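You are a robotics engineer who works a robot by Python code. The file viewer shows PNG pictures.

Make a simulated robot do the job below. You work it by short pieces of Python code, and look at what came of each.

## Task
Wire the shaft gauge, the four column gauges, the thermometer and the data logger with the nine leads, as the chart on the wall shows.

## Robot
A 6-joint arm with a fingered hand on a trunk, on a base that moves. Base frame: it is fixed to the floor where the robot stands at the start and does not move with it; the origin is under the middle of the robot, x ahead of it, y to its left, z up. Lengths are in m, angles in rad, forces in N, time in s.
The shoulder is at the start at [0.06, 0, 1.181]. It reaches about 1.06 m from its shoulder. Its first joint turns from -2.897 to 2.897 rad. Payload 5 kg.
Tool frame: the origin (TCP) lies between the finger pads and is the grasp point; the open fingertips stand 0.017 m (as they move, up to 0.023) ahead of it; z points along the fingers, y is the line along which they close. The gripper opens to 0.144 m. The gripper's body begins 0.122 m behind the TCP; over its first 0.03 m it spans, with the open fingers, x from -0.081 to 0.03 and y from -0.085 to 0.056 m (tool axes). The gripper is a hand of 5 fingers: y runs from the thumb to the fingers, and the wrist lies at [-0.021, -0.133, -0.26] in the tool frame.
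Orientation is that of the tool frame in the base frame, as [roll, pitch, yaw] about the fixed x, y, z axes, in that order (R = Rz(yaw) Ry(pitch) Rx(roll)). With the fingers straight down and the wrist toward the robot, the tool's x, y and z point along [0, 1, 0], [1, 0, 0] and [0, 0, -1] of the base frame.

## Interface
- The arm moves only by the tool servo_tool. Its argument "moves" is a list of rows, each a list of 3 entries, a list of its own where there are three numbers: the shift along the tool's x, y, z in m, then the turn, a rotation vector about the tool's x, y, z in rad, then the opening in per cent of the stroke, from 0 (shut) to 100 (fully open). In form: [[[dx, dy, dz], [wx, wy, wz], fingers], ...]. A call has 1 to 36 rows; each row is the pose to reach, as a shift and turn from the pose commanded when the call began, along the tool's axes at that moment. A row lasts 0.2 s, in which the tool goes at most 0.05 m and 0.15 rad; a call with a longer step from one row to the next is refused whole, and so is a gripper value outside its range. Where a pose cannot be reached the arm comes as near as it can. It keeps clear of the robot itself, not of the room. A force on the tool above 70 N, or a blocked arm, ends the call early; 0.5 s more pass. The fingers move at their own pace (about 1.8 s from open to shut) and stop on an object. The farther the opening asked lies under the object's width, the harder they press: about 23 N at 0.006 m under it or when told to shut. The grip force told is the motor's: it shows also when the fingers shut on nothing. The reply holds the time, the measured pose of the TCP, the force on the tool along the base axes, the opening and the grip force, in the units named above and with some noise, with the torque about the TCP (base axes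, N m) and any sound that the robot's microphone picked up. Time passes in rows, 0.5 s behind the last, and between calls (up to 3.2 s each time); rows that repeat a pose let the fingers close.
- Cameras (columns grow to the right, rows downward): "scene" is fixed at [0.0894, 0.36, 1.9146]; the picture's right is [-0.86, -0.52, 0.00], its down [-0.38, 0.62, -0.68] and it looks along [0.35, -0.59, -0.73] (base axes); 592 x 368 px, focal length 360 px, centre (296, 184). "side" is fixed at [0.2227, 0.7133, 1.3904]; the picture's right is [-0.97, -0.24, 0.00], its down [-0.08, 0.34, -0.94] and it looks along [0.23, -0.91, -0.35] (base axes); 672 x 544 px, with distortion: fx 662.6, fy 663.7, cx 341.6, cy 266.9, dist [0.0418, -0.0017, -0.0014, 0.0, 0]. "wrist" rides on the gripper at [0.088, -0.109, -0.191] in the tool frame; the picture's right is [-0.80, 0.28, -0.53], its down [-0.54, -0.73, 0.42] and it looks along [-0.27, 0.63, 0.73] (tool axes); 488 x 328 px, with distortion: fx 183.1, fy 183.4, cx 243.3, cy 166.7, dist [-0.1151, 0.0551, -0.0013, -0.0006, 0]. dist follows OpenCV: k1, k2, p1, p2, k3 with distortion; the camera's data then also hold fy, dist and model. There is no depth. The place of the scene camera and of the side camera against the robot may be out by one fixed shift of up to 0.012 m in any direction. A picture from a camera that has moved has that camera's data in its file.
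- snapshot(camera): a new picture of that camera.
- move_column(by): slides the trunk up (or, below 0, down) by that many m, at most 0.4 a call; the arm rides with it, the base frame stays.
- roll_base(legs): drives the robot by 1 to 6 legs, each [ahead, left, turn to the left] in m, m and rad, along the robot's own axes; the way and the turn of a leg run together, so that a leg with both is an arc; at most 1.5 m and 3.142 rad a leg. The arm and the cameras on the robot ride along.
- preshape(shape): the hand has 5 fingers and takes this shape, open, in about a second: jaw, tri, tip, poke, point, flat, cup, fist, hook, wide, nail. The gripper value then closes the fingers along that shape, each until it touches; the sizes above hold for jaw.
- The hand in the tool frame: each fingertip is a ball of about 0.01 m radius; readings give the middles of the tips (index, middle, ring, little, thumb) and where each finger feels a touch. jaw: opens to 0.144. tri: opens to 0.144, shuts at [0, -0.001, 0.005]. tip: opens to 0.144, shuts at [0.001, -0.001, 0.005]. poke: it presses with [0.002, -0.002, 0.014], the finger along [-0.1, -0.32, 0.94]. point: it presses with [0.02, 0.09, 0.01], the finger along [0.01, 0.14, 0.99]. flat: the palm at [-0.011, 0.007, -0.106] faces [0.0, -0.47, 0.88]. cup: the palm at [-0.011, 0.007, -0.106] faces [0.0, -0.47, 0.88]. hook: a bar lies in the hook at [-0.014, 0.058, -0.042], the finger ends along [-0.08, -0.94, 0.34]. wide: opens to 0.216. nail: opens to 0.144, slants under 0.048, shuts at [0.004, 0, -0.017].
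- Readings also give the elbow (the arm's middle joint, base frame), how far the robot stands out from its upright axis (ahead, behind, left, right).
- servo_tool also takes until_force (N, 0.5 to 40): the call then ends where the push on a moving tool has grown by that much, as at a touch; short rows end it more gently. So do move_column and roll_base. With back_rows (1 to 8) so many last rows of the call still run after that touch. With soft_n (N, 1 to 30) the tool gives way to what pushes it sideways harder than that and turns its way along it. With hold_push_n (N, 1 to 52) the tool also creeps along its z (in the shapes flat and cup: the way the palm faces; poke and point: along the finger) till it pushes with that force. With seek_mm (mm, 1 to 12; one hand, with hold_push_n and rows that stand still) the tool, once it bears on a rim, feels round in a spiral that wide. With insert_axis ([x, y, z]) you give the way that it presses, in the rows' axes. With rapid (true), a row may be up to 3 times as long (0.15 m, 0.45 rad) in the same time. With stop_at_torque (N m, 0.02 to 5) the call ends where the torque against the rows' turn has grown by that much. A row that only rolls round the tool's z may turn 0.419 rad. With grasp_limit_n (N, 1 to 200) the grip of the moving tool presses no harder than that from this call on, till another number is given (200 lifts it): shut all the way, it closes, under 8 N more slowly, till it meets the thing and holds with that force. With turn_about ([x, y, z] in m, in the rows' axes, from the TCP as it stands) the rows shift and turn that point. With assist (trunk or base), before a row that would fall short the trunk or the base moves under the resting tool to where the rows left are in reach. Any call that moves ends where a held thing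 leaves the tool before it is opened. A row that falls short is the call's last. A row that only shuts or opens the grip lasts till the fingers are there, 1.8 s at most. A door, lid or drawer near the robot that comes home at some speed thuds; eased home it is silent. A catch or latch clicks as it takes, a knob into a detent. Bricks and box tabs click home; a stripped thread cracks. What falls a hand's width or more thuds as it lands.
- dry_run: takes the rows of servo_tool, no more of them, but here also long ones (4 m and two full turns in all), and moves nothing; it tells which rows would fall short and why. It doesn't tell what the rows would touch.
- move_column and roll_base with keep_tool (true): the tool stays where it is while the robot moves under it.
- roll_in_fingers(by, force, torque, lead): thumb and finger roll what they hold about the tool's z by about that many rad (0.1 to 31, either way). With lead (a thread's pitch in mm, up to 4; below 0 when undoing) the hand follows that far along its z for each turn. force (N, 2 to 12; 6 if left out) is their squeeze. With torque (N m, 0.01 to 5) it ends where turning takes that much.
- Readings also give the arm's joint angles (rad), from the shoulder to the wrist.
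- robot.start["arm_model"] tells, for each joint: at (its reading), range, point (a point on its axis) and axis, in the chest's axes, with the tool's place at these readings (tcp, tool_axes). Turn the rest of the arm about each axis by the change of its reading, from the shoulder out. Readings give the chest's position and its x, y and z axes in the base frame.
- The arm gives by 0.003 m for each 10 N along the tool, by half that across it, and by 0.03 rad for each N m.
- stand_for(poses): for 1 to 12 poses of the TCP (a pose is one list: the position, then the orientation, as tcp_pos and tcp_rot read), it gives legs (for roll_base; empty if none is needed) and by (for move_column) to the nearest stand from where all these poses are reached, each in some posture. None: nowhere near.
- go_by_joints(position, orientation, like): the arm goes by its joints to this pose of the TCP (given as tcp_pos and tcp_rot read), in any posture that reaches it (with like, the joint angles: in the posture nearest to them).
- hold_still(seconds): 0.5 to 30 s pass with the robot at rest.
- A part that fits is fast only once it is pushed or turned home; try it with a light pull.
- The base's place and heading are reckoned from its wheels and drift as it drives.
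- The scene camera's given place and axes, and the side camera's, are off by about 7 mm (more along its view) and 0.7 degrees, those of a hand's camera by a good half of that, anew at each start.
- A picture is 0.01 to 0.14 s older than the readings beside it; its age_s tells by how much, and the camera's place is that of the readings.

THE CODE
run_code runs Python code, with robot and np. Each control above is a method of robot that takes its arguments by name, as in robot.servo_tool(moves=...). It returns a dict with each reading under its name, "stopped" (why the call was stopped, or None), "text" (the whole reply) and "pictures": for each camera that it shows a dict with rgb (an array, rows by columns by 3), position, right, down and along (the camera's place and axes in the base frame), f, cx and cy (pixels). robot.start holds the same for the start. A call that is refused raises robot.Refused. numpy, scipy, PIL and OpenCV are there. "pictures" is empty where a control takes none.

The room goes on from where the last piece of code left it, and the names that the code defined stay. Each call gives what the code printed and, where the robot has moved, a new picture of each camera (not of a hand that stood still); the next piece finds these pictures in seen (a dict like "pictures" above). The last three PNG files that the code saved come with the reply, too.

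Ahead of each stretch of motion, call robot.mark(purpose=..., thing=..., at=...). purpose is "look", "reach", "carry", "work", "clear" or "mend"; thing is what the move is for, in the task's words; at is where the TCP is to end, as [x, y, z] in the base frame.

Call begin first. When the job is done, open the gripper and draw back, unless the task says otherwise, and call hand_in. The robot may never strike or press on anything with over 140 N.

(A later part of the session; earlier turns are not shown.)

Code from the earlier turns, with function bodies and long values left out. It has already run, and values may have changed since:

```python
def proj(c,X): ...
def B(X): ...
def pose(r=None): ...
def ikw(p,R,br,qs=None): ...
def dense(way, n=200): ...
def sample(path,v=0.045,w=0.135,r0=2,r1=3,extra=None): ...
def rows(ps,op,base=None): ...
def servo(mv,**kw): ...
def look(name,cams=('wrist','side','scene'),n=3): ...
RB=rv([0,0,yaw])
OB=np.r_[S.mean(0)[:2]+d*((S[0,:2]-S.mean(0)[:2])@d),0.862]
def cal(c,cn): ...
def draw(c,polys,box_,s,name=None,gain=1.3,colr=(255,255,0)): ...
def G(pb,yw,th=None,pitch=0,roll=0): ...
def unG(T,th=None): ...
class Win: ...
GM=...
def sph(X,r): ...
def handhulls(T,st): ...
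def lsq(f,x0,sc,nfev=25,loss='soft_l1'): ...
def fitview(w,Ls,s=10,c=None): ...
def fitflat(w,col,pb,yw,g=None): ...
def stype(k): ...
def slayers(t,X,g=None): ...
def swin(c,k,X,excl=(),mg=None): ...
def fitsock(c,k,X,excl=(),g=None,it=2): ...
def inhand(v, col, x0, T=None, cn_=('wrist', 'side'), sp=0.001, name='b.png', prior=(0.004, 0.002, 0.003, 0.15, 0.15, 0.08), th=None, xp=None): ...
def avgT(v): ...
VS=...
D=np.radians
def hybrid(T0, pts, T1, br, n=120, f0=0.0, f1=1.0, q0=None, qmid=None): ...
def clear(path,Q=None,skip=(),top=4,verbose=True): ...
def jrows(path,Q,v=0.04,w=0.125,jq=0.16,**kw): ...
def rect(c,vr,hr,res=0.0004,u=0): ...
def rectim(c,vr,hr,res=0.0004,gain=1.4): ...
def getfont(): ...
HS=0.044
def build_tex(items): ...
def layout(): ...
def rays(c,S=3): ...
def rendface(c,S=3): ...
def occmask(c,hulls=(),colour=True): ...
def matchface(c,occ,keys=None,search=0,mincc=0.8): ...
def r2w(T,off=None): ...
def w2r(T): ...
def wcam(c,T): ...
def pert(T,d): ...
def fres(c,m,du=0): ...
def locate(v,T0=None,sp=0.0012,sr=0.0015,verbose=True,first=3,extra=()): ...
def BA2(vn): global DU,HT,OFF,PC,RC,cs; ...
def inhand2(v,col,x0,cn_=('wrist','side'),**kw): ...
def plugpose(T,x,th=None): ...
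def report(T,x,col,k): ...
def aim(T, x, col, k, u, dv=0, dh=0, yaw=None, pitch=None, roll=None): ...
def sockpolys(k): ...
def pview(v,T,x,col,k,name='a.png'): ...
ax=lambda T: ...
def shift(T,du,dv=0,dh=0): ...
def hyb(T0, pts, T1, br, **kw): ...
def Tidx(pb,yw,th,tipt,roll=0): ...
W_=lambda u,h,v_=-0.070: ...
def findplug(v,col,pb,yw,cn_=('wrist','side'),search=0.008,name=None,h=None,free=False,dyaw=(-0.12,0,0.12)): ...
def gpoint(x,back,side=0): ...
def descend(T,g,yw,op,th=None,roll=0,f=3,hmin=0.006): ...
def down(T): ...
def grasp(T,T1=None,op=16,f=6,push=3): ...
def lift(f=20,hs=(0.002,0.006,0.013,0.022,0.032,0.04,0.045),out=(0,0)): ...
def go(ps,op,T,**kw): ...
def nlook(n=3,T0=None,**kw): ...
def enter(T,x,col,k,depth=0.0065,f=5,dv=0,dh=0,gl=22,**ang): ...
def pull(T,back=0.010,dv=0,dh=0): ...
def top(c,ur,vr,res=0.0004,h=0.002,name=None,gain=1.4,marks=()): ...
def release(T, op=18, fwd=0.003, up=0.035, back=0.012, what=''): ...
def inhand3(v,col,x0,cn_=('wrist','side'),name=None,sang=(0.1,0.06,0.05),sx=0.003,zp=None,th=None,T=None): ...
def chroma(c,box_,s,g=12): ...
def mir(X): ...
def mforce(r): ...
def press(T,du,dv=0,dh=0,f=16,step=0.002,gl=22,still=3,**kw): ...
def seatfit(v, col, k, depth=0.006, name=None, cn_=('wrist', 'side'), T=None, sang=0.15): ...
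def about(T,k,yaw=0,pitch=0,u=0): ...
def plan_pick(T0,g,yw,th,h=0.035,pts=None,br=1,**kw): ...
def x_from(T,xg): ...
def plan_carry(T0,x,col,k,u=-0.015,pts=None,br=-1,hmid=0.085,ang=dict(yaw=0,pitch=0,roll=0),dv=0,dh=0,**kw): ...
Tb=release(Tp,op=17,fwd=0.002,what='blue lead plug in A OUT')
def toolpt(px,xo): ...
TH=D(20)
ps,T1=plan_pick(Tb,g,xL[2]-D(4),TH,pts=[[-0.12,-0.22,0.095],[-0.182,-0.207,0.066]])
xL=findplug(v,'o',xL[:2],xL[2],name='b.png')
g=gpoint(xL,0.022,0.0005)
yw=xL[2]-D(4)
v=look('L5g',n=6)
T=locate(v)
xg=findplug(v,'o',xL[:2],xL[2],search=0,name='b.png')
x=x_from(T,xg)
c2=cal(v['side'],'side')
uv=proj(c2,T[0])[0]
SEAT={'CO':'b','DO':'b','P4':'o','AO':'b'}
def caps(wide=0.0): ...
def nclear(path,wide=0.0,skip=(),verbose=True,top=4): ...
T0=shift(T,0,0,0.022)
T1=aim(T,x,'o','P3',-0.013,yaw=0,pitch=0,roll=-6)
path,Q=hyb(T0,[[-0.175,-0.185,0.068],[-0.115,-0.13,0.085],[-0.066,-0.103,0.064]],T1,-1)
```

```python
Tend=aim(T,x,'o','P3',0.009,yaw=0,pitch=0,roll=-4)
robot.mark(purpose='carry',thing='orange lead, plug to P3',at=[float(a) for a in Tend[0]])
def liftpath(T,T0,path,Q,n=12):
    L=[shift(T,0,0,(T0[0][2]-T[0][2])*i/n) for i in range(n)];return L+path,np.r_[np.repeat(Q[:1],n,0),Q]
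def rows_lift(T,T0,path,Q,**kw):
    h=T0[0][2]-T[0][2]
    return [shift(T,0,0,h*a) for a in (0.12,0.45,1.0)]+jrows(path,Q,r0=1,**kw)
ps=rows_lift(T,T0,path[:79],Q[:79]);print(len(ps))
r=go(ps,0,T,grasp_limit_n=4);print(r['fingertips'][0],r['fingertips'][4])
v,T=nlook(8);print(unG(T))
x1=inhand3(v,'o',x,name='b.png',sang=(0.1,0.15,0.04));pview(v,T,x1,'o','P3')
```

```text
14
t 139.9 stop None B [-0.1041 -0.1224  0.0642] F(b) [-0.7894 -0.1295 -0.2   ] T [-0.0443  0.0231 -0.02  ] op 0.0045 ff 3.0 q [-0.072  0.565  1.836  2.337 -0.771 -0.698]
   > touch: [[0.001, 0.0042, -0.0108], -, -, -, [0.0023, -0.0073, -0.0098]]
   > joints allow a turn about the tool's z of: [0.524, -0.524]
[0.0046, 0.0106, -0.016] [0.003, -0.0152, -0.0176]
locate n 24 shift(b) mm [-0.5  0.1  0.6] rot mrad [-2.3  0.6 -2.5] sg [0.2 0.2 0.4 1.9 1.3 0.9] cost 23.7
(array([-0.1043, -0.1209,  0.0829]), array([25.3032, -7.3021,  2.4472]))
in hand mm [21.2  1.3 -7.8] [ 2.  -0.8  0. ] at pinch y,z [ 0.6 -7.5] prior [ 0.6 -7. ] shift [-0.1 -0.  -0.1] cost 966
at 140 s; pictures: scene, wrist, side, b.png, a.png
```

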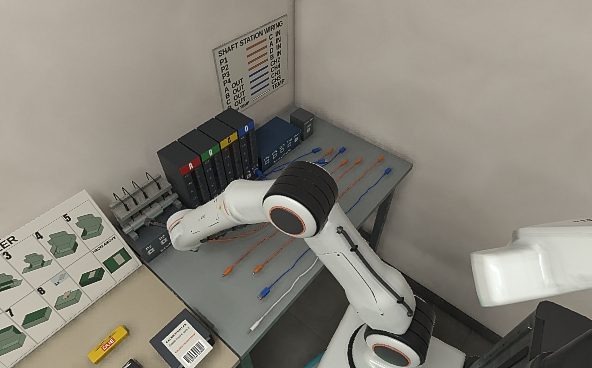

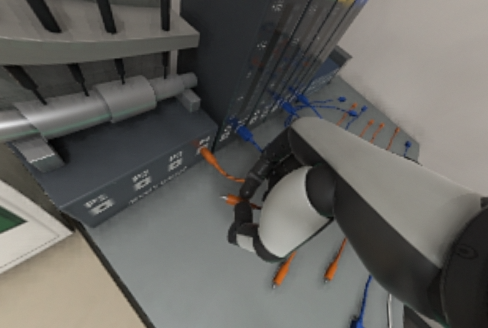

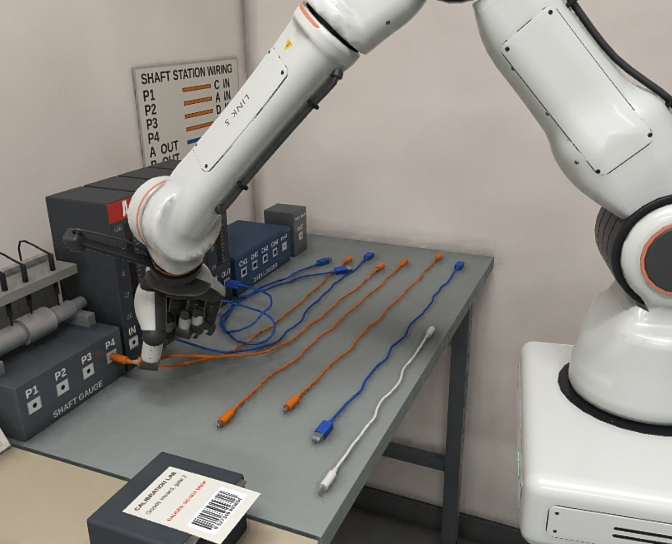

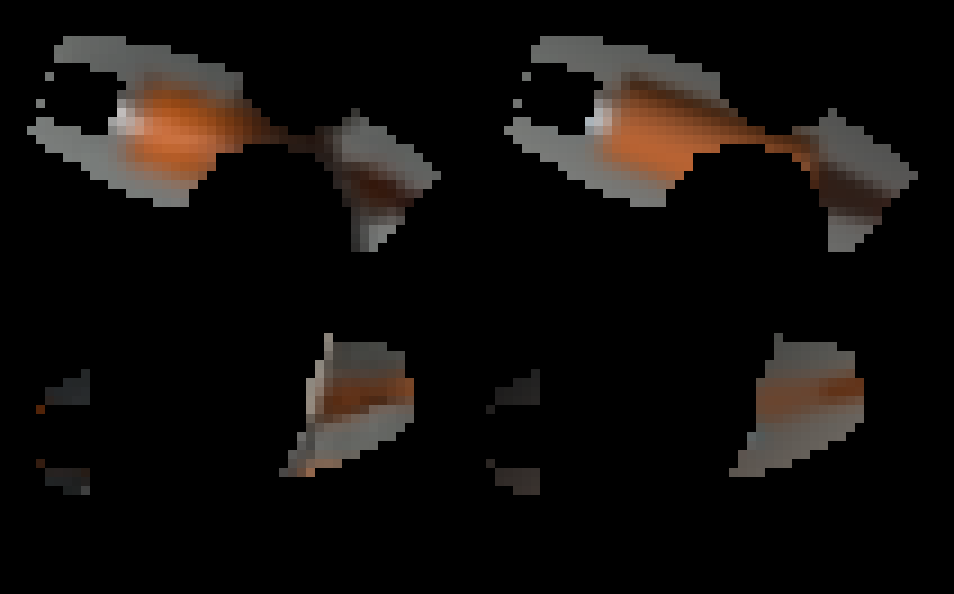

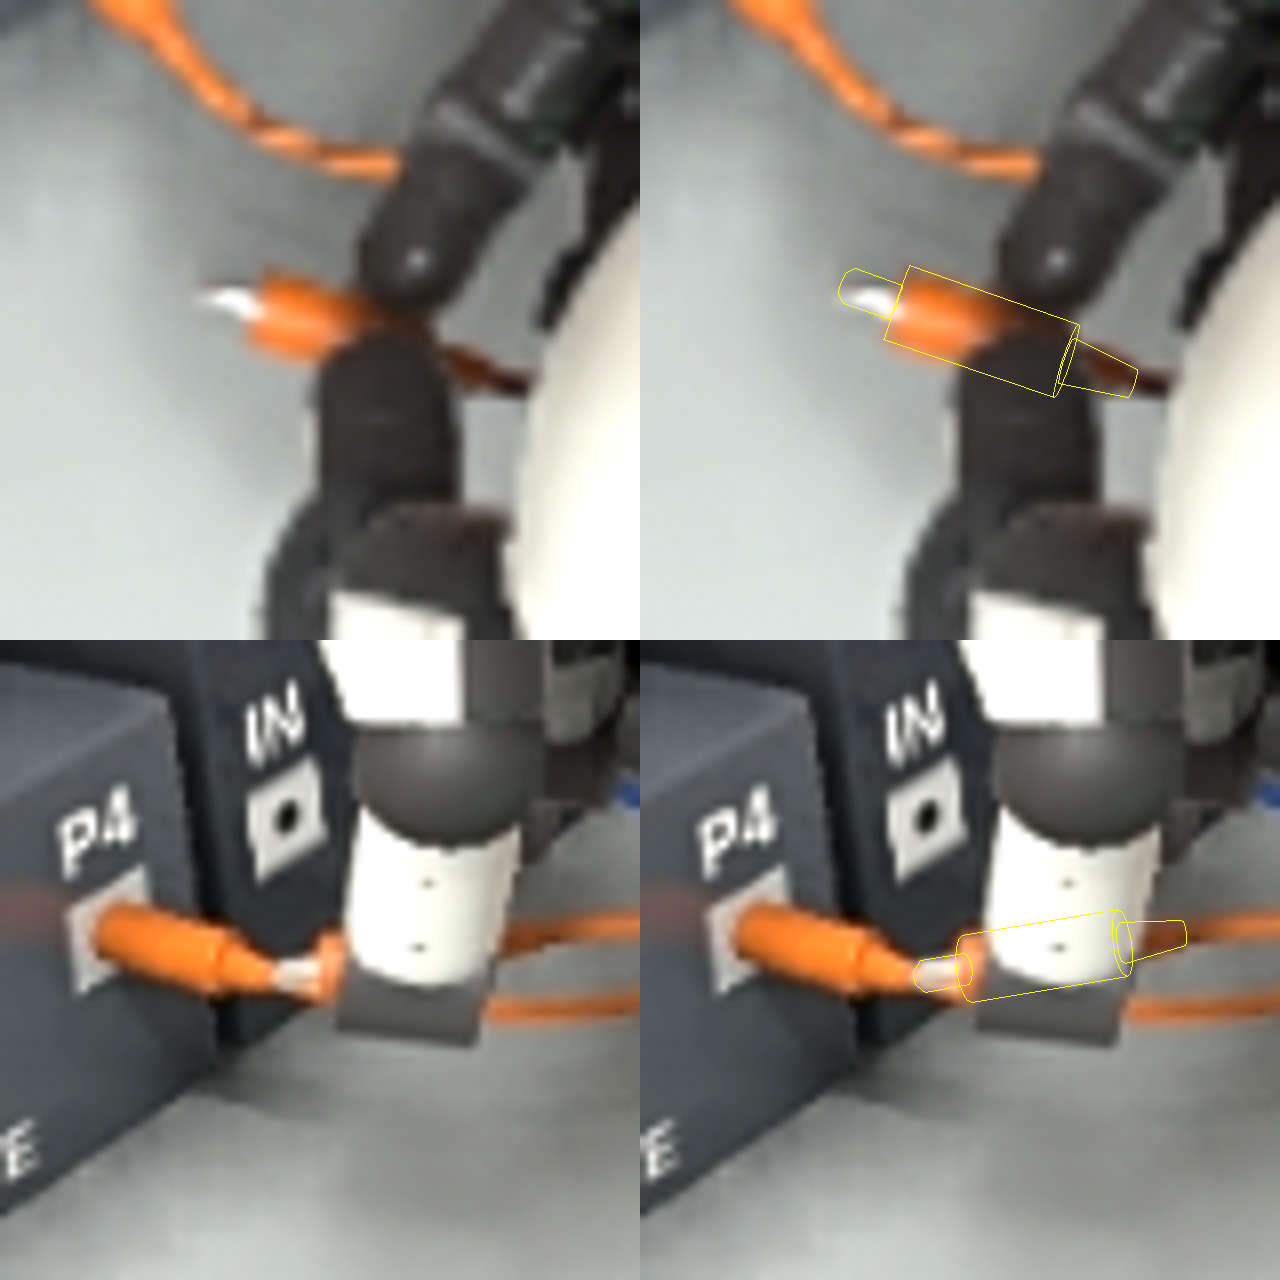

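```python
x=x1.copy();vmid=v
T1=aim(T,x,'o','P3',-0.011,yaw=0,pitch=0,roll=-3)
path,Q=hyb(T,[[-0.066,-0.103,0.066]],T1,-1);clear(path,Q);nclear(path+[aim(T,x,'o','P3',0.012,yaw=0,pitch=0,roll=-3)])
r=go(jrows(path,Q,r0=1,r1=2),0,T,grasp_limit_n=4);print(r['fingertips'][0],r['fingertips'][4])
v,T=nlook(8);print(unG(T))
x1=inhand3(v,'o',x,name='b.png',sang=(0.1,0.06,0.04));report(T,x1,'o','P3');pview(v,T,x1,'o','P3')
```

```text
clear [(('ip', 'gauge'), 0.029, 119), (('thumb', 'gauge'), 0.03, 119), (('idx', 'gauge'), 0.032, 119), (('dip', 'gauge'), 0.032, 119)]
plug clear mm [(('idx2', 'P4'), 6.4, 120), (('idx', 'P4'), 6.6, 120), (('mid', 'P4'), 19.2, 120), (('ring', 'P4'), 26.0, 120)]
t 141.6 stop None B [-0.0388 -0.1052  0.0339] F(b) [-0.0663 -0.2136  0.    ] T [ 0.0115 -0.0082  0.    ] op 0.0043 ff 3.0 q [-0.18   0.89   1.415  2.538 -1.229 -0.15 ]
   > touch: [[0.0023, 0.0036, -0.0117], -, -, -, [0.0019, -0.007, -0.0107]]
   > joints allow a turn about the tool's z of: [0.349, -5.061]
[0.0046, 0.0106, -0.016] [0.003, -0.0152, -0.0176]
locate n 6 shift(b) mm [-0.1 -0.8  0.1] rot mrad [-0.3 -0.3 -1.4] sg [0.1 0.3 0.6 1.6 1.4 1.3] cost 5.7
(array([-0.0413, -0.1023,  0.0529]), array([-1.9397,  0.9428, -2.9277]))
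in hand mm [21.3  0.6 -7.4] [ 0.5 -0.9  0. ] at pinch y,z [ 0.4 -7. ] prior [ 0.6 -7. ] shift [-0.2 -0.1  0. ] cost 545
tip-socket mm [-10.7  -3.    1.9] yaw,pitch,roll [-1.5  0.  -2.9]
at 142 s; pictures: scene, wrist, side, b.png, a.png
```

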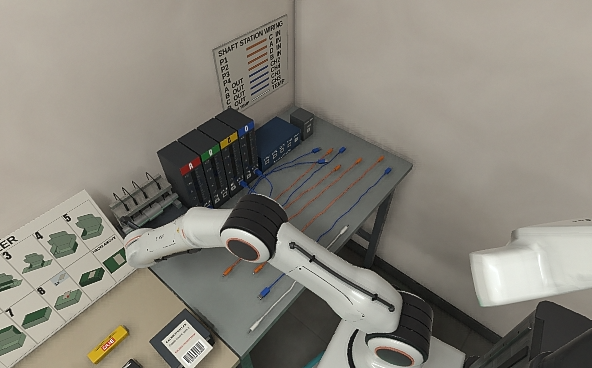

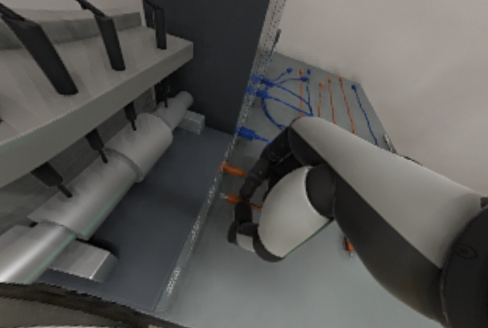

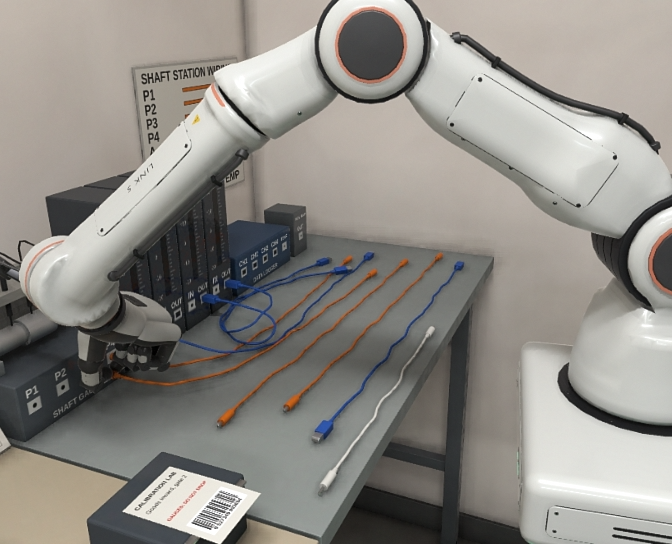

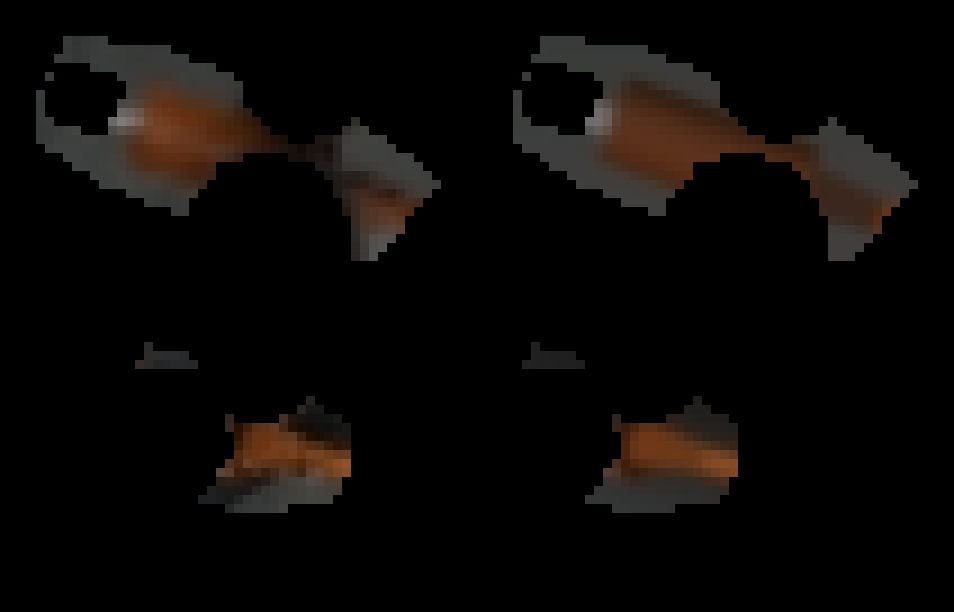

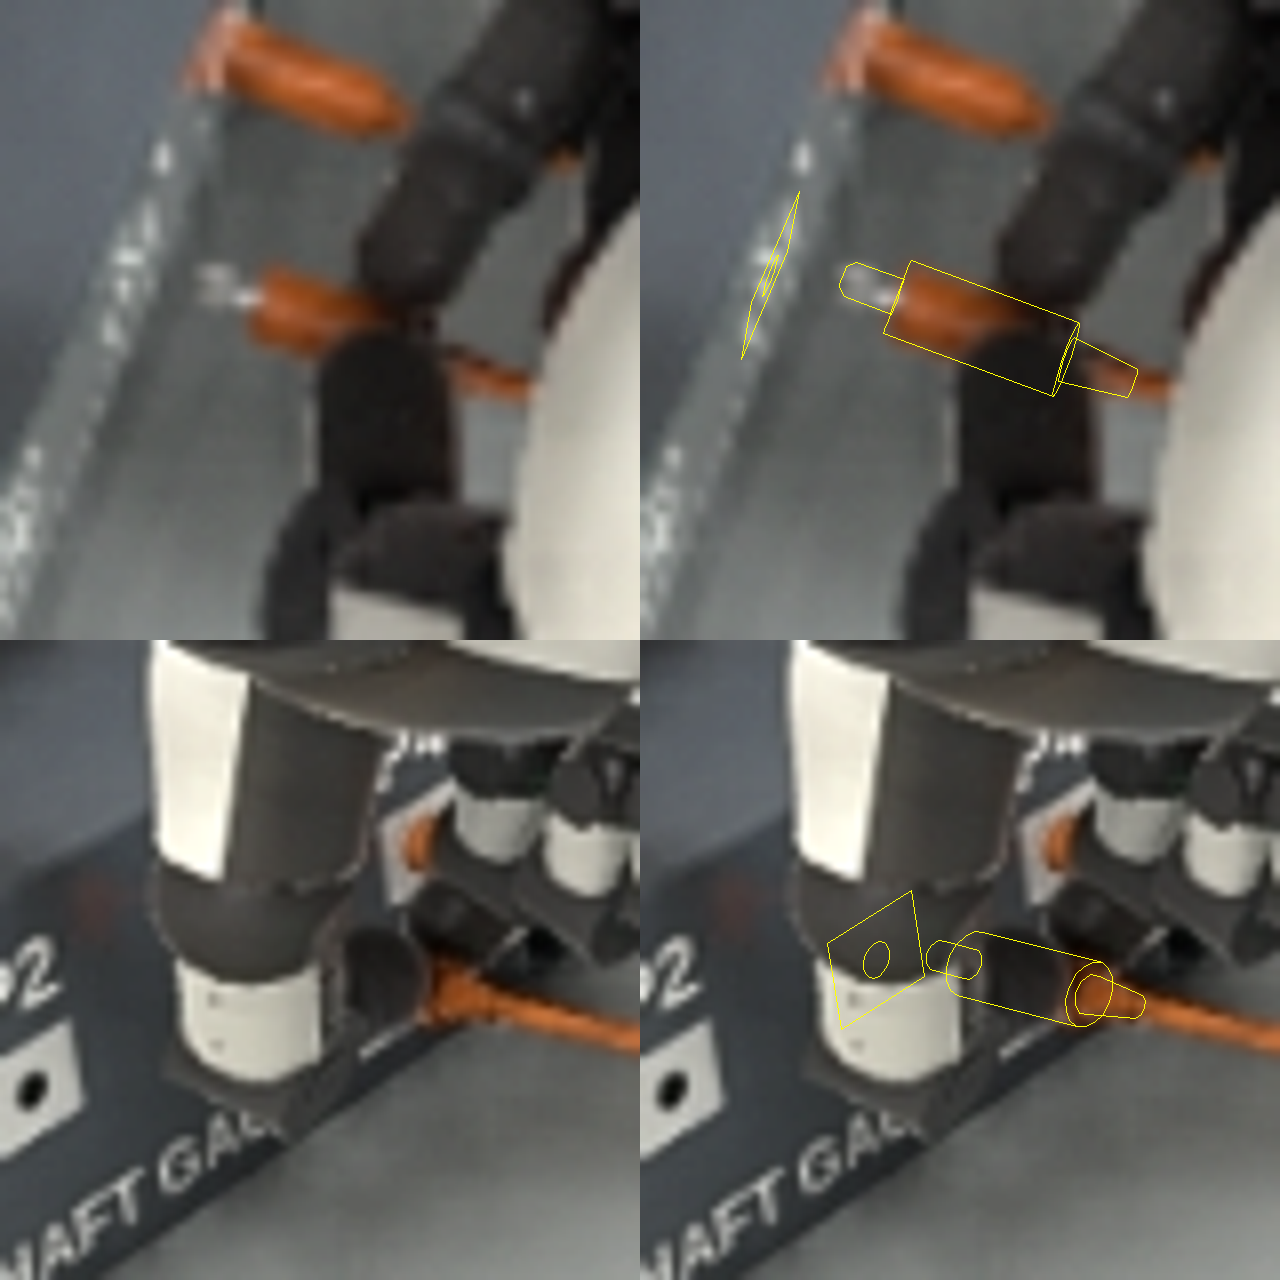

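```python
x=np.array([0.0213,0.0009,-0.0070,D(1.3),D(0.5),0])
r,Tc=enter(T,x,'o','P3',depth=0.0045,f=3,gl=5,yaw=-1,pitch=0,roll=-3)
v=look('p3c',n=6);T=locate(v,first=1);print(unG(T));report(T,x,'o','P3');print(r['fingertips'][0],r['fingertips'][4])
seatfit(v,'o','P3',0.004,name='b.png');pview(v,T,x,'o','P3')
```

```text
tip-socket mm [-10.8  -2.5   2.4] yaw,pitch,roll [-0.6  1.4 -2.9]
t 143.0 stop None B [-0.0231 -0.1025  0.0331] F(b) [-2.1209 -0.044  -0.6   ] T [ 0.0049 -0.0296  0.03  ] op 0.0039 ff 2.9 q [-0.175  0.942  1.321  2.585 -1.272 -0.19 ]
   > touch: [[-0.0006, 0.0038, -0.0085], -, -, -, [-0.0003, -0.0065, -0.0095]]
   > joints allow a turn about the tool's z of: [0.175, -5.236]
locate n 0 shift(b) mm [0. 0. 0.] rot mrad [0. 0. 0.] sg [1.2 1.2 1.2 1.5 1.5 1.5] cost 0.0
(array([-0.0249, -0.0984,  0.0503]), array([-2.3598,  0.0832, -3.0624]))
tip-socket mm [ 5.5  1.1 -0.6] yaw,pitch,roll [-1.   0.5 -3.1]
[0.0049, 0.0121, -0.0147] [0.003, -0.0152, -0.0176]
seat depth mm 2.5 of 9.1 yaw,pitch [-2.6  4.5] shifts [ 0.2  0.1 -0.  -0.2 -0.2  0. ] cost 655
at 143 s; pictures: scene, wrist, side, b.png, a.png
```

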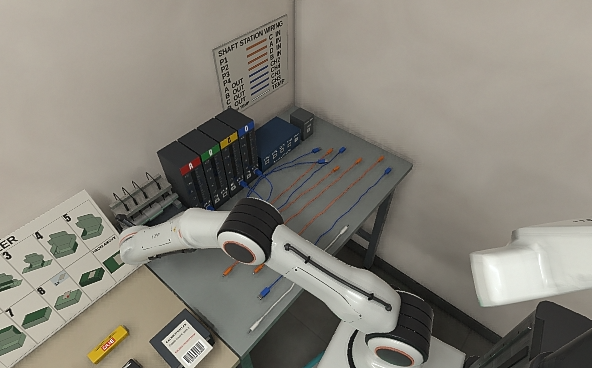

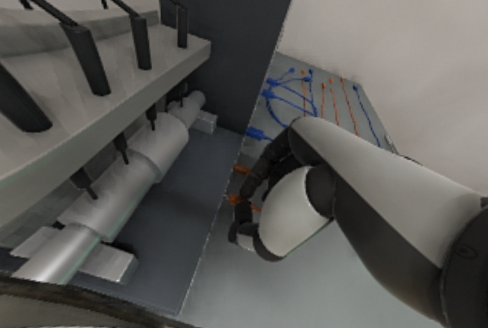

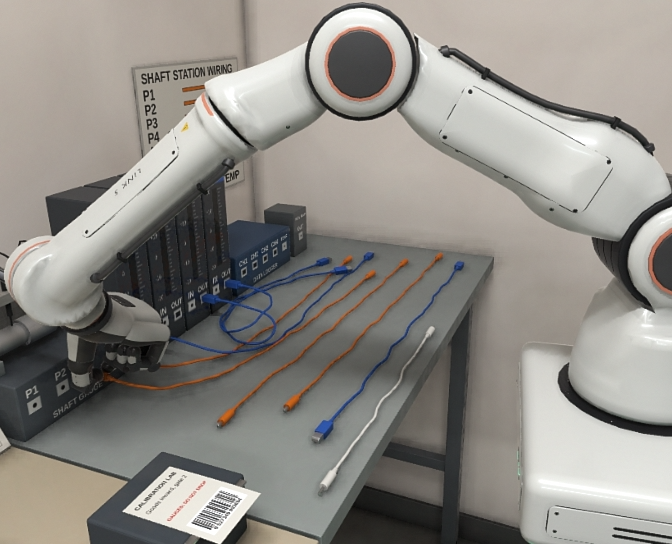

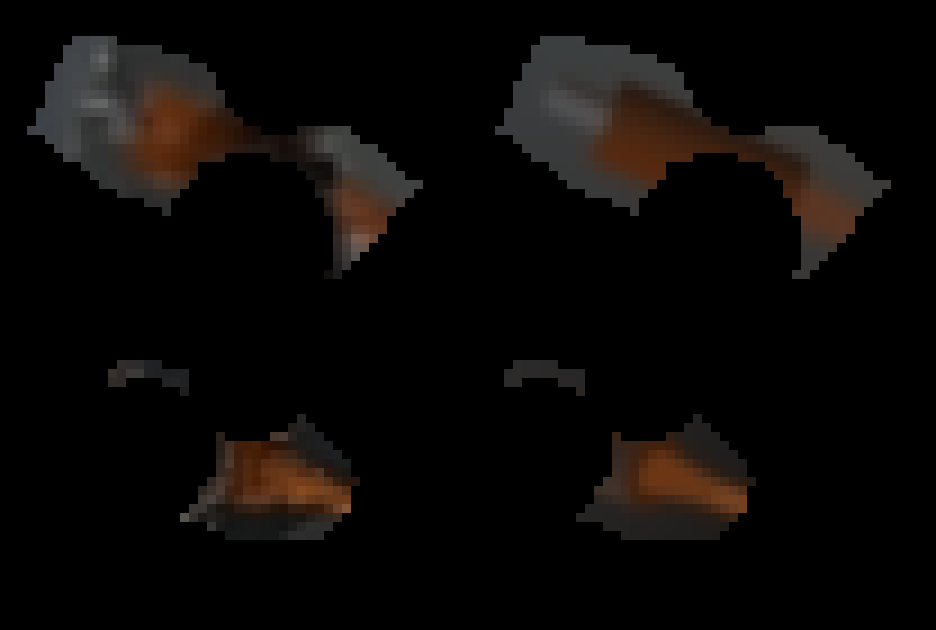

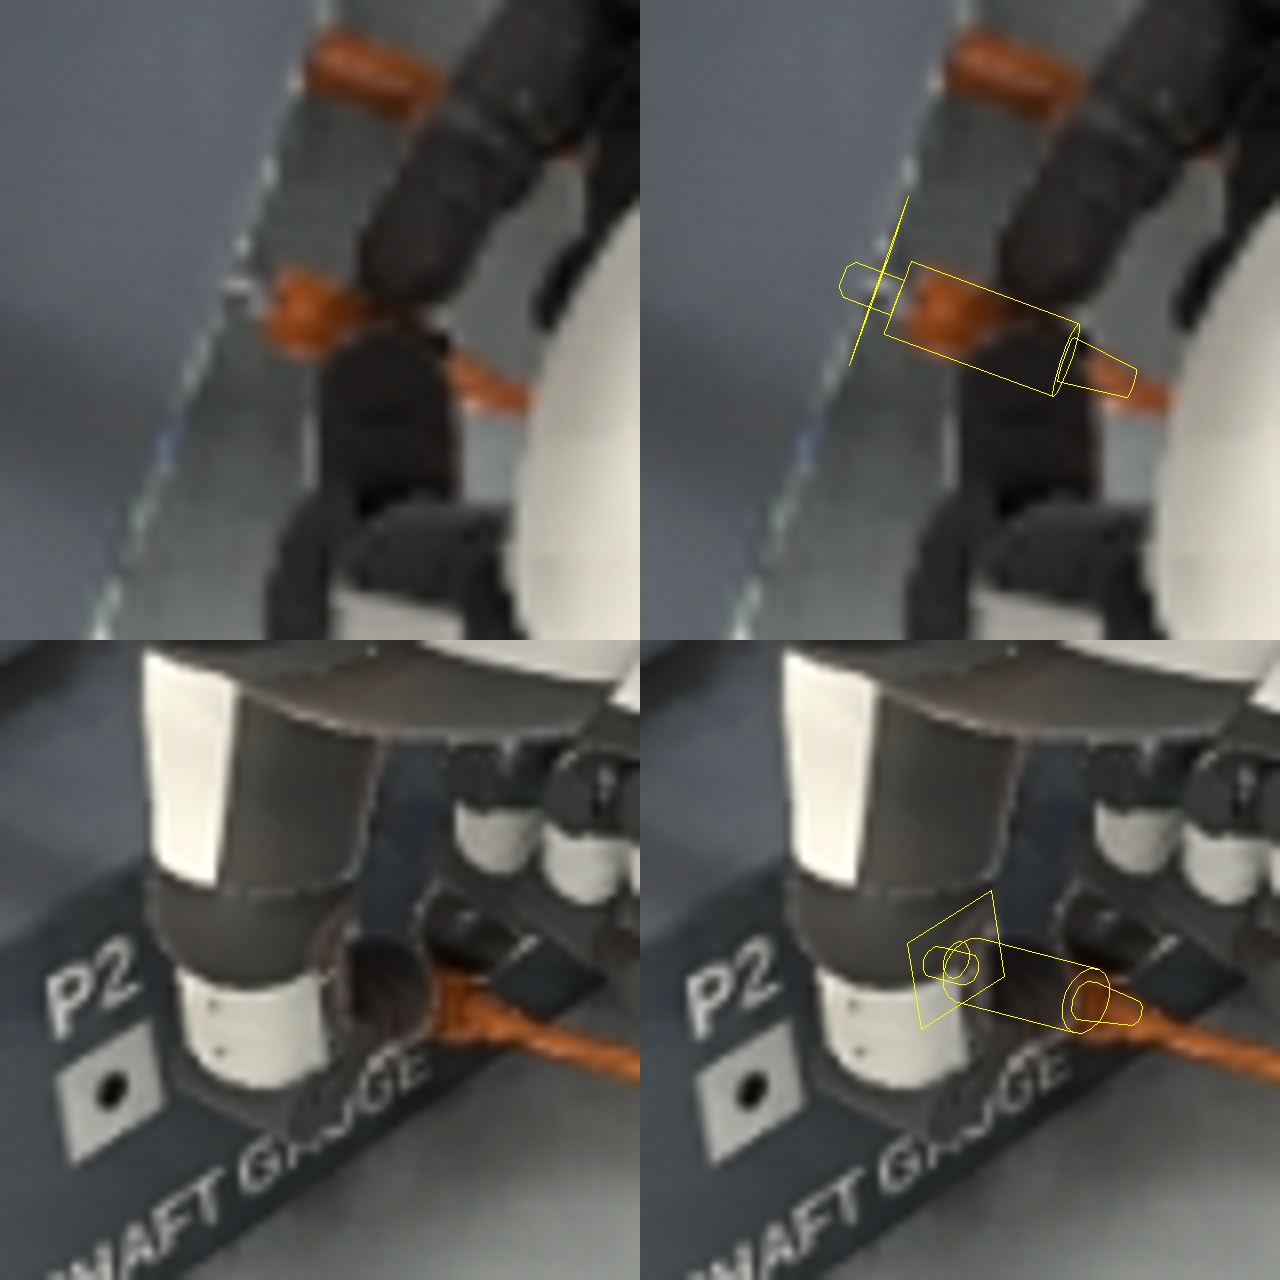

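```python
robot.mark(purpose='work',thing='orange lead plug in P3',at=[float(a) for a in shift(T,0.008,0,0.002)[0]])
T1=shift(T,0,-0.0005,0.002)
ps=[shift(T,0,-0.0002,0.001),T1]+[shift(T1,a) for a in (0.002,0.0045,0.007,0.0095,0.0115,0.0125,0.0125,0.0125)]
r=servo(rows(ps,0,T),until_force=14,grasp_limit_n=14);print('F mean(b)',mforce(r).round(1),r['fingertips'][0],r['fingertips'][4]);Tc=ps[-1]
v=look('p3d',n=6);T=locate(v,first=1);print(unG(T))
seatfit(v,'o','P3',0.008,name='b.png');pview(v,T,x,'o','P3')
```

```text
t 145.2 stop None B [-0.0145 -0.1021  0.0339] F(b) [-10.2243   0.5519   0.3   ] T [-0.0003 -0.1217  0.02  ] op 0.0026 ff 14.5 q [-0.169  0.965  1.276  2.595 -1.285 -0.209]
   > mean force: [-9.77, 2.3, -0.04]
   > touch: [[0.0009, 0.0041, -0.0095], -, -, -, [0.0017, -0.0058, -0.0087]]
   > joints allow a turn about the tool's z of: [0.175, -1.92]
F mean(b) [-10.    0.7  -0. ] [0.0054, 0.0111, -0.0155] [0.0011, -0.014, -0.018]
locate n 0 shift(b) mm [0. 0. 0.] rot mrad [0. 0. 0.] sg [1.2 1.2 1.2 1.5 1.5 1.5] cost 0.0
(array([-0.0165, -0.0989,  0.0519]), array([-2.3671,  0.1246, -3.1707]))
seat depth mm 5.6 of 9.1 yaw,pitch [ 2.5 -0.2] shifts [ 0.1  0.2 -0.2 -0.1 -0.1  0.1] cost 240
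at 145 s; pictures: scene, wrist, side, b.png, a.png
```

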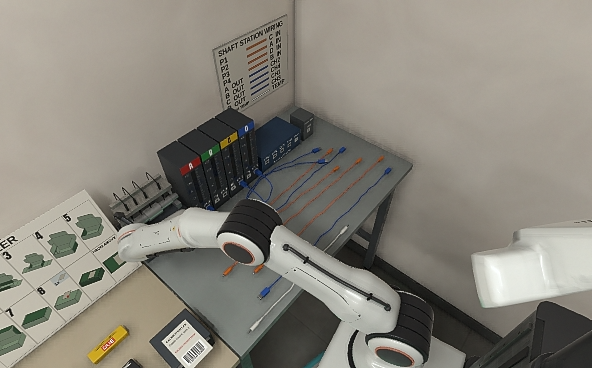

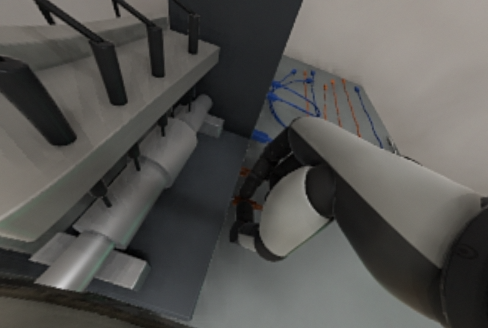

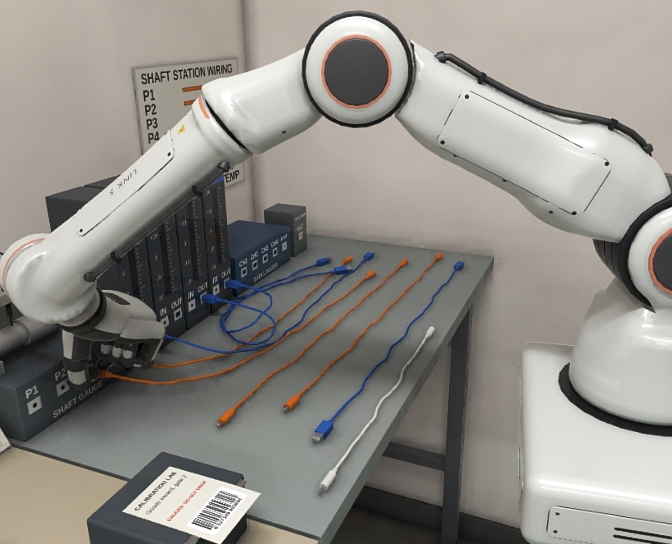

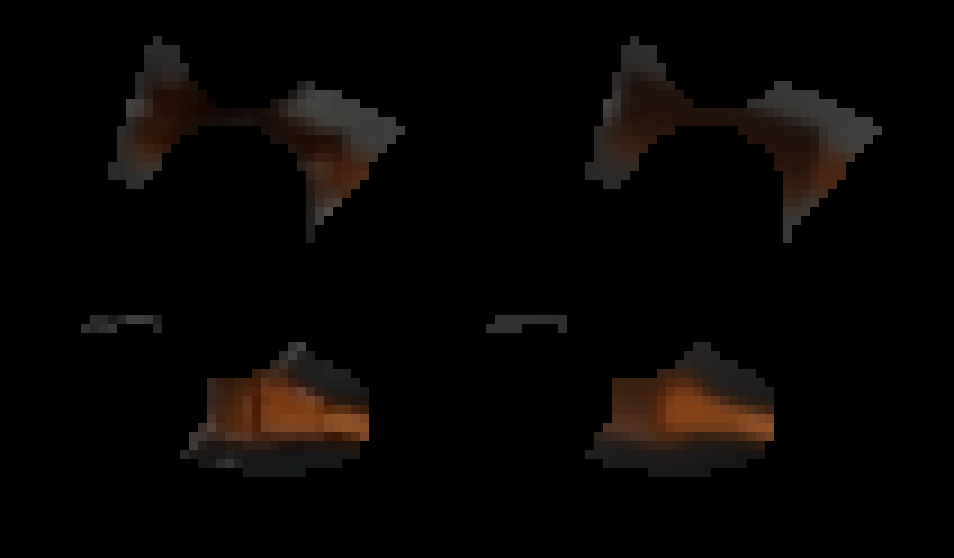

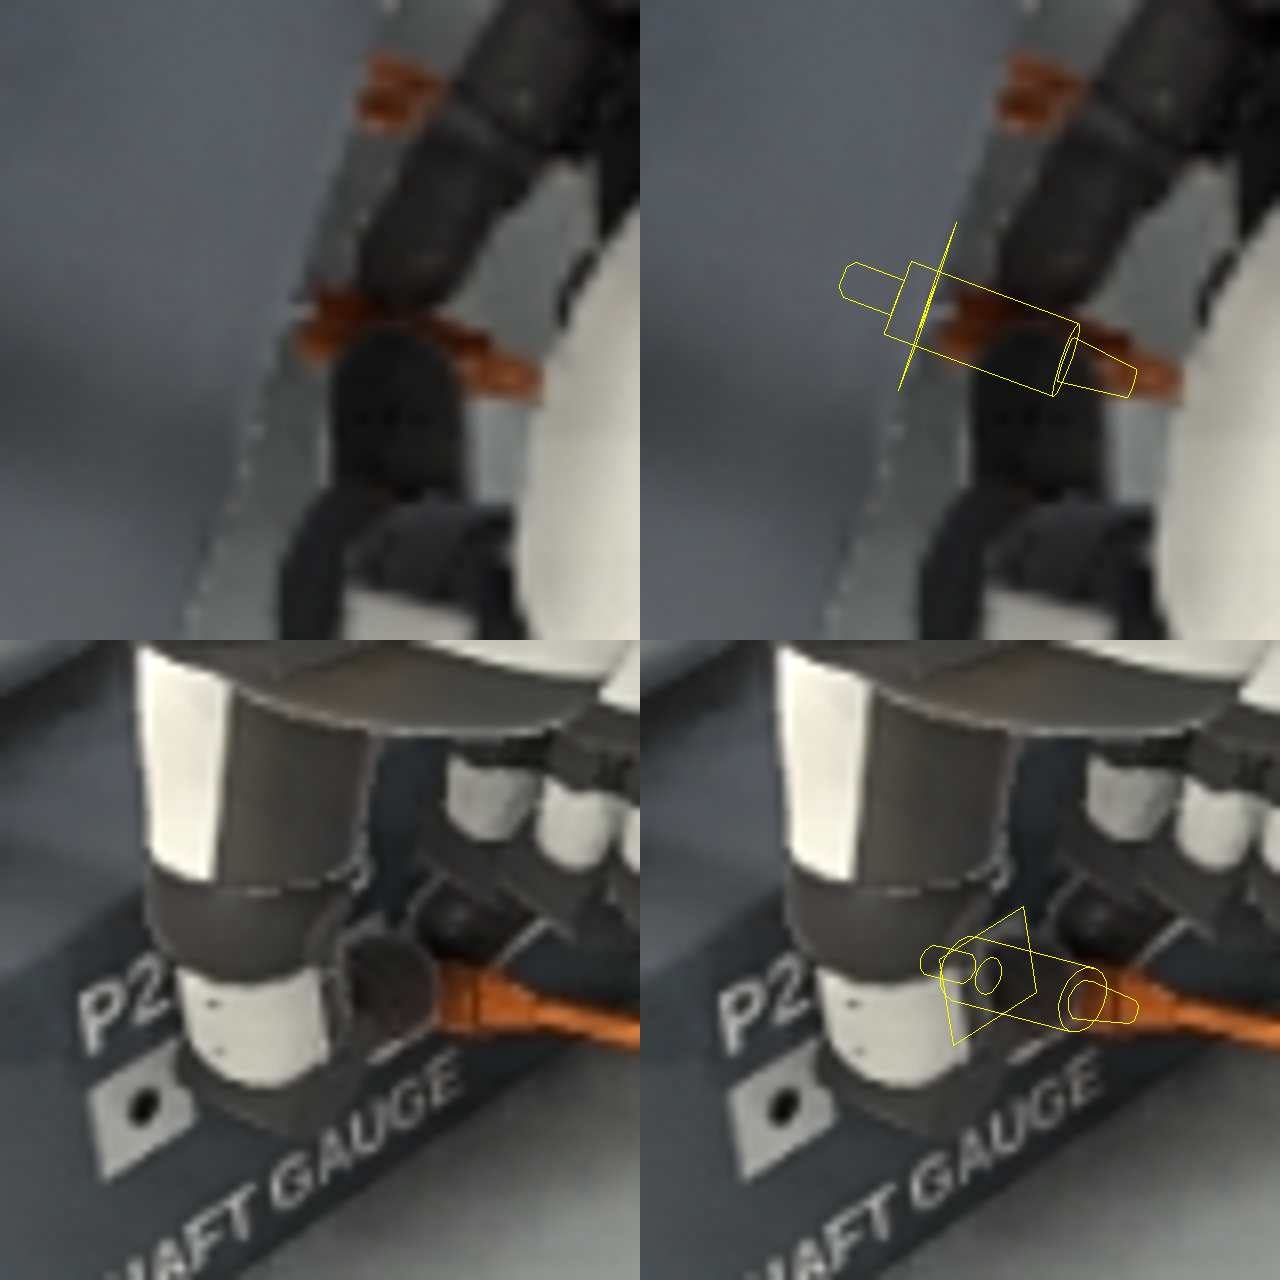

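```python
ps=[shift(Tc,a,0.0008,0) for a in (0.0005,0.0025,0.0045,0.0045,0.0045)]
r=servo(rows(ps,0,Tc),until_force=7,grasp_limit_n=18);print('F mean(b)',mforce(r).round(1),r['fingertips'][0],r['fingertips'][4]);Tc=ps[-1]
v=look('p3e',n=6);T=locate(v,first=1);print(unG(T))
seatfit(v,'o','P3',0.008,name='b.png');pview(v,T,x,'o','P3')
```

```text
t 146.4 stop None B [-0.0101 -0.1029  0.0339] F(b) [-9.1403  0.1217 -1.2   ] T [ 0.0015 -0.0707 -0.02  ] op 0.0027 ff 18.3 q [-0.168  0.981  1.246  2.604 -1.297 -0.22 ]
   > mean force: [-8.95, 0.3, -0.92]
   > touch: [[0.0066, 0.0048, -0.0077], -, -, -, [0.0042, -0.0065, -0.0088]]
   > joints allow a turn about the tool's z of: [0.175, -1.92]
F mean(b) [-8.9 -1.2 -0.9] [0.0062, 0.0121, -0.015] [0.0018, -0.0128, -0.018]
locate n 0 shift(b) mm [0. 0. 0.] rot mrad [0. 0. 0.] sg [1.2 1.2 1.2 1.5 1.5 1.5] cost 0.0
(array([-0.0106, -0.0993,  0.0512]), array([-2.2971,  0.0402, -3.1586]))
seat depth mm 9.6 of 9.1 yaw,pitch [4.  1.9] shifts [ 0.1  0.2 -0.1 -0.1  0.1 -0.2] cost 334
at 146 s; pictures: scene, wrist, side, b.png, a.png
```

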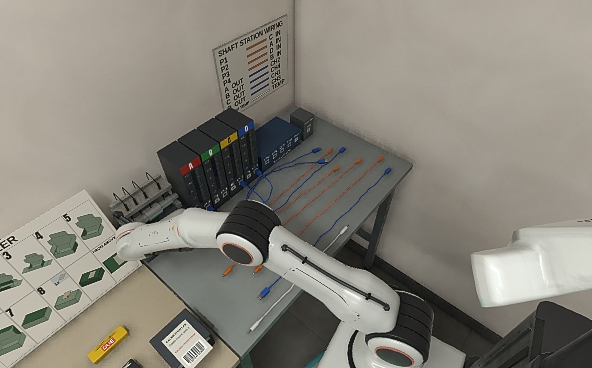

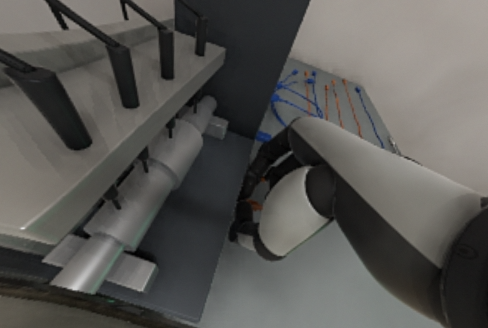

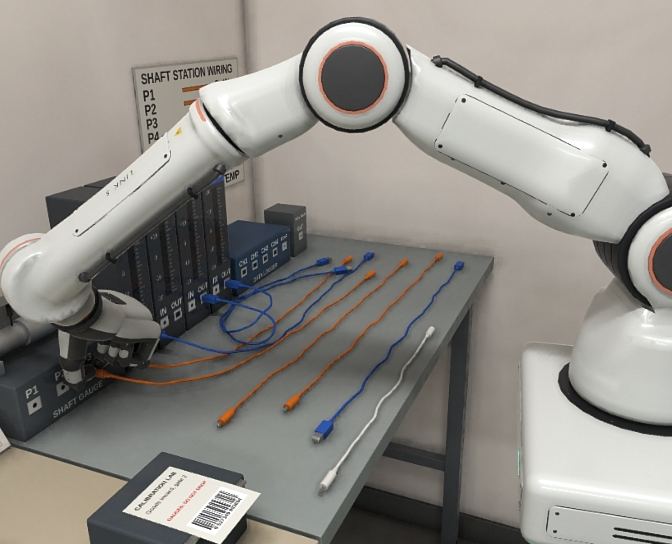

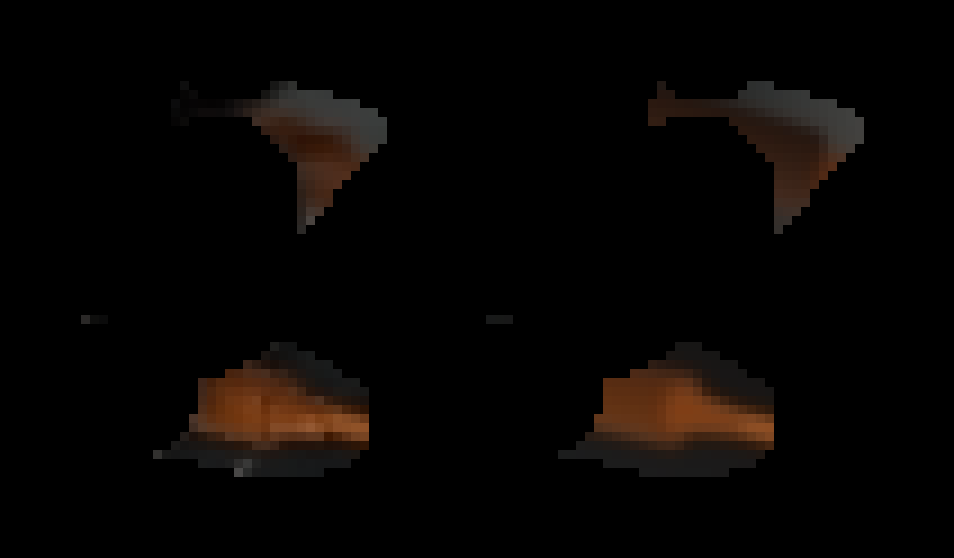

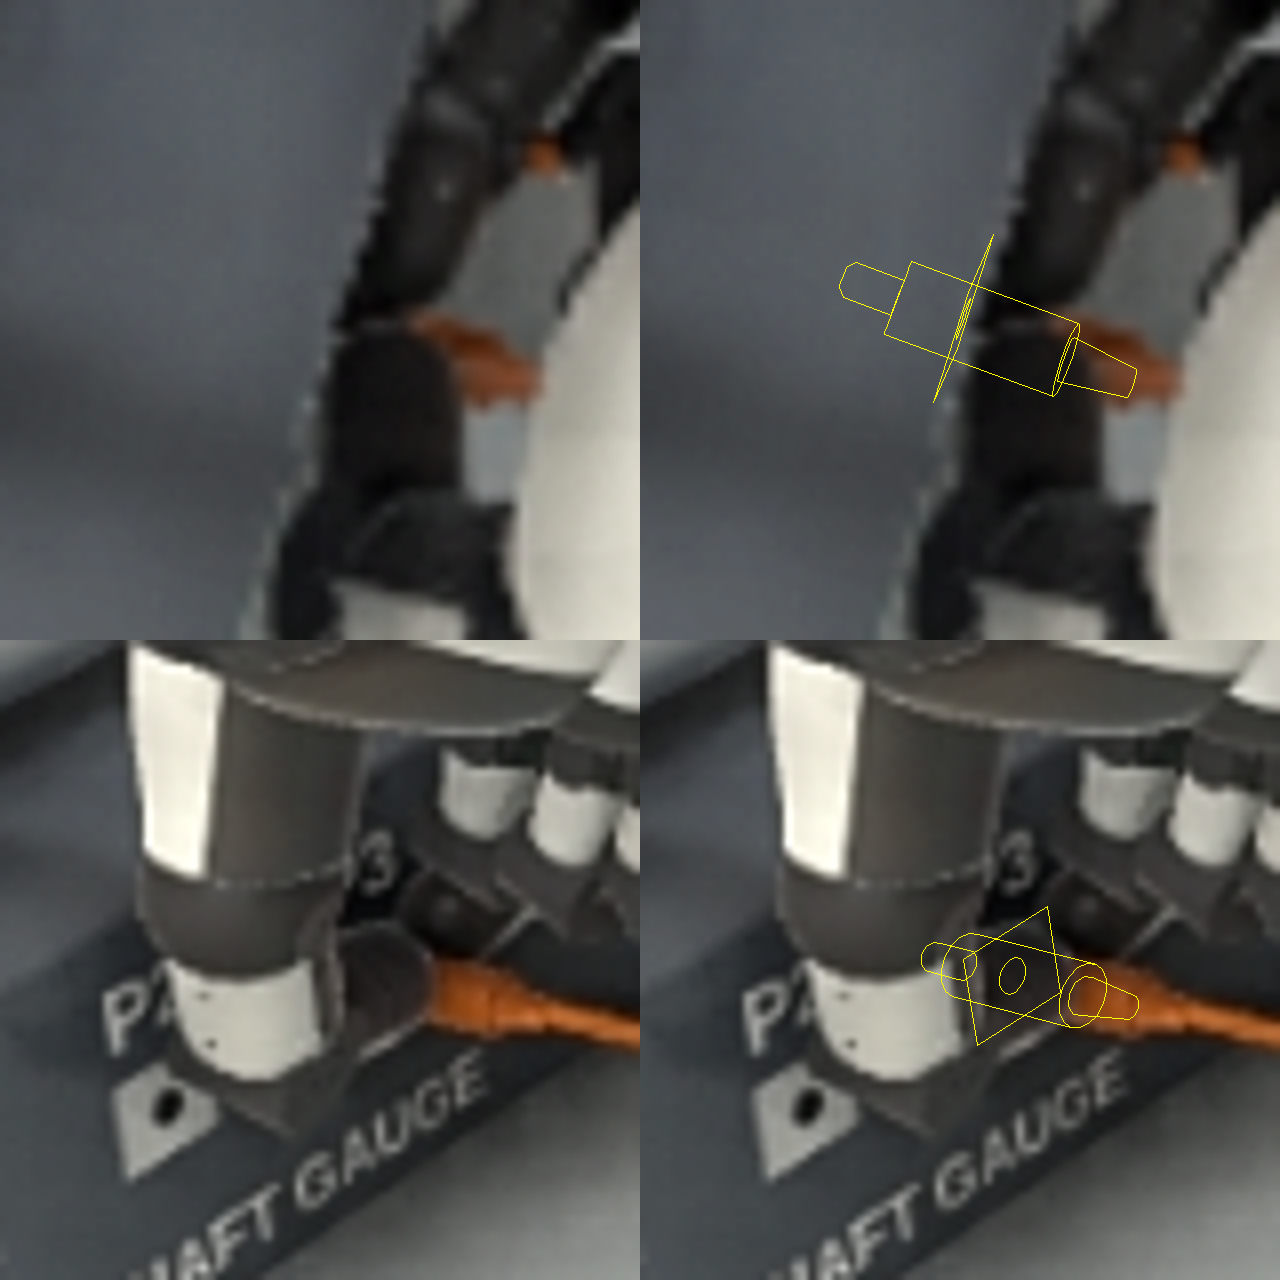

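```python
TH=D(23)
Tn=G([-0.029,-0.1015,0.0442],D(-4),roll=D(-10));nclear([Tn,shift(Tn,0.009,0.001,0.0008)],0.003);nclear([Tn,shift(Tn,0.009,0.001,0.0008)]);clear([shift(Tn,0.009)]);print(ikw(*w2r(shift(Tn,0.009)),-1))
robot.mark(purpose='mend',thing='orange lead plug in P3',at=[float(a) for a in Tn[0]])
T0=shift(Tc,-0.004)
way=dense([T0,G([-0.024,-0.1,0.0495],D(-3.5),pitch=D(-1),roll=D(-8)),Tn]);nclear(way,0.005)
ps=[T0,T0]+sample(way,v=0.006,w=0.06,r0=1,r1=1)
r=go(ps,13,Tc,grasp_limit_n=14);print(r['fingertips'][0],r['fingertips'][4])
v,T=nlook(8,first=2);print(unG(T))
xs=seatfit(v,'o','P3',0.004,name='b.png');pview(v,T,x,'o','P3')
```

```text
plug clear mm [(('idx2', 'P4'), 3.1, 0), (('idx', 'P4'), 3.3, 0), (('mid', 'P4'), 18.3, 1), (('ring', 'P4'), 27.2, 1)]
plug clear mm [(('idx2', 'P4'), 4.8, 0), (('idx', 'P4'), 5.0, 0), (('mid', 'P4'), 18.3, 1), (('ring', 'P4'), 27.2, 1)]
clear [(('ip', 'gauge'), 0.007, 0), (('thumb', 'gauge'), 0.008, 0), (('idx', 'gauge'), 0.011, 0), (('dip', 'gauge'), 0.013, 0)]
[-0.2066  1.022   0.      1.2583  2.52   -1.3883 -0.0543]
plug clear mm [(('idx2', 'P4'), 2.2, 199), (('idx', 'P4'), 2.4, 199), (('mid', 'P4'), 18.3, 199), (('ring', 'P4'), 25.3, 0)]
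t 148.3 stop None B [-0.0273 -0.1077  0.0268] F(b) [0.0031 1.2165 0.2   ] T [ 0.0115 -0.0082  0.    ] op 0.0186 ff 0.0 q [-0.215  1.002  1.299  2.517 -1.389 -0.042]
   > joints allow a turn about the tool's z of: [0.349, -2.094]
[0.0039, 0.02, -0.0159] [0.0033, -0.0213, -0.0187]
locate n 4 shift(b) mm [-0.7  0.8 -0.4] rot mrad [-0.  -0.   0.1] sg [0.2 0.5 0.9 1.5 1.5 1.4] cost 3.0
(array([-0.0298, -0.102 ,  0.0435]), array([ -3.8898,  -0.2639, -10.3668]))
seat depth mm 7.7 of 9.1 yaw,pitch [-0.3 -0.8] shifts [ 0.1  0.6 -0.6 -0.  -0.1  0.1] cost 819
at 148 s; pictures: scene, wrist, side, b.png, a.png
```

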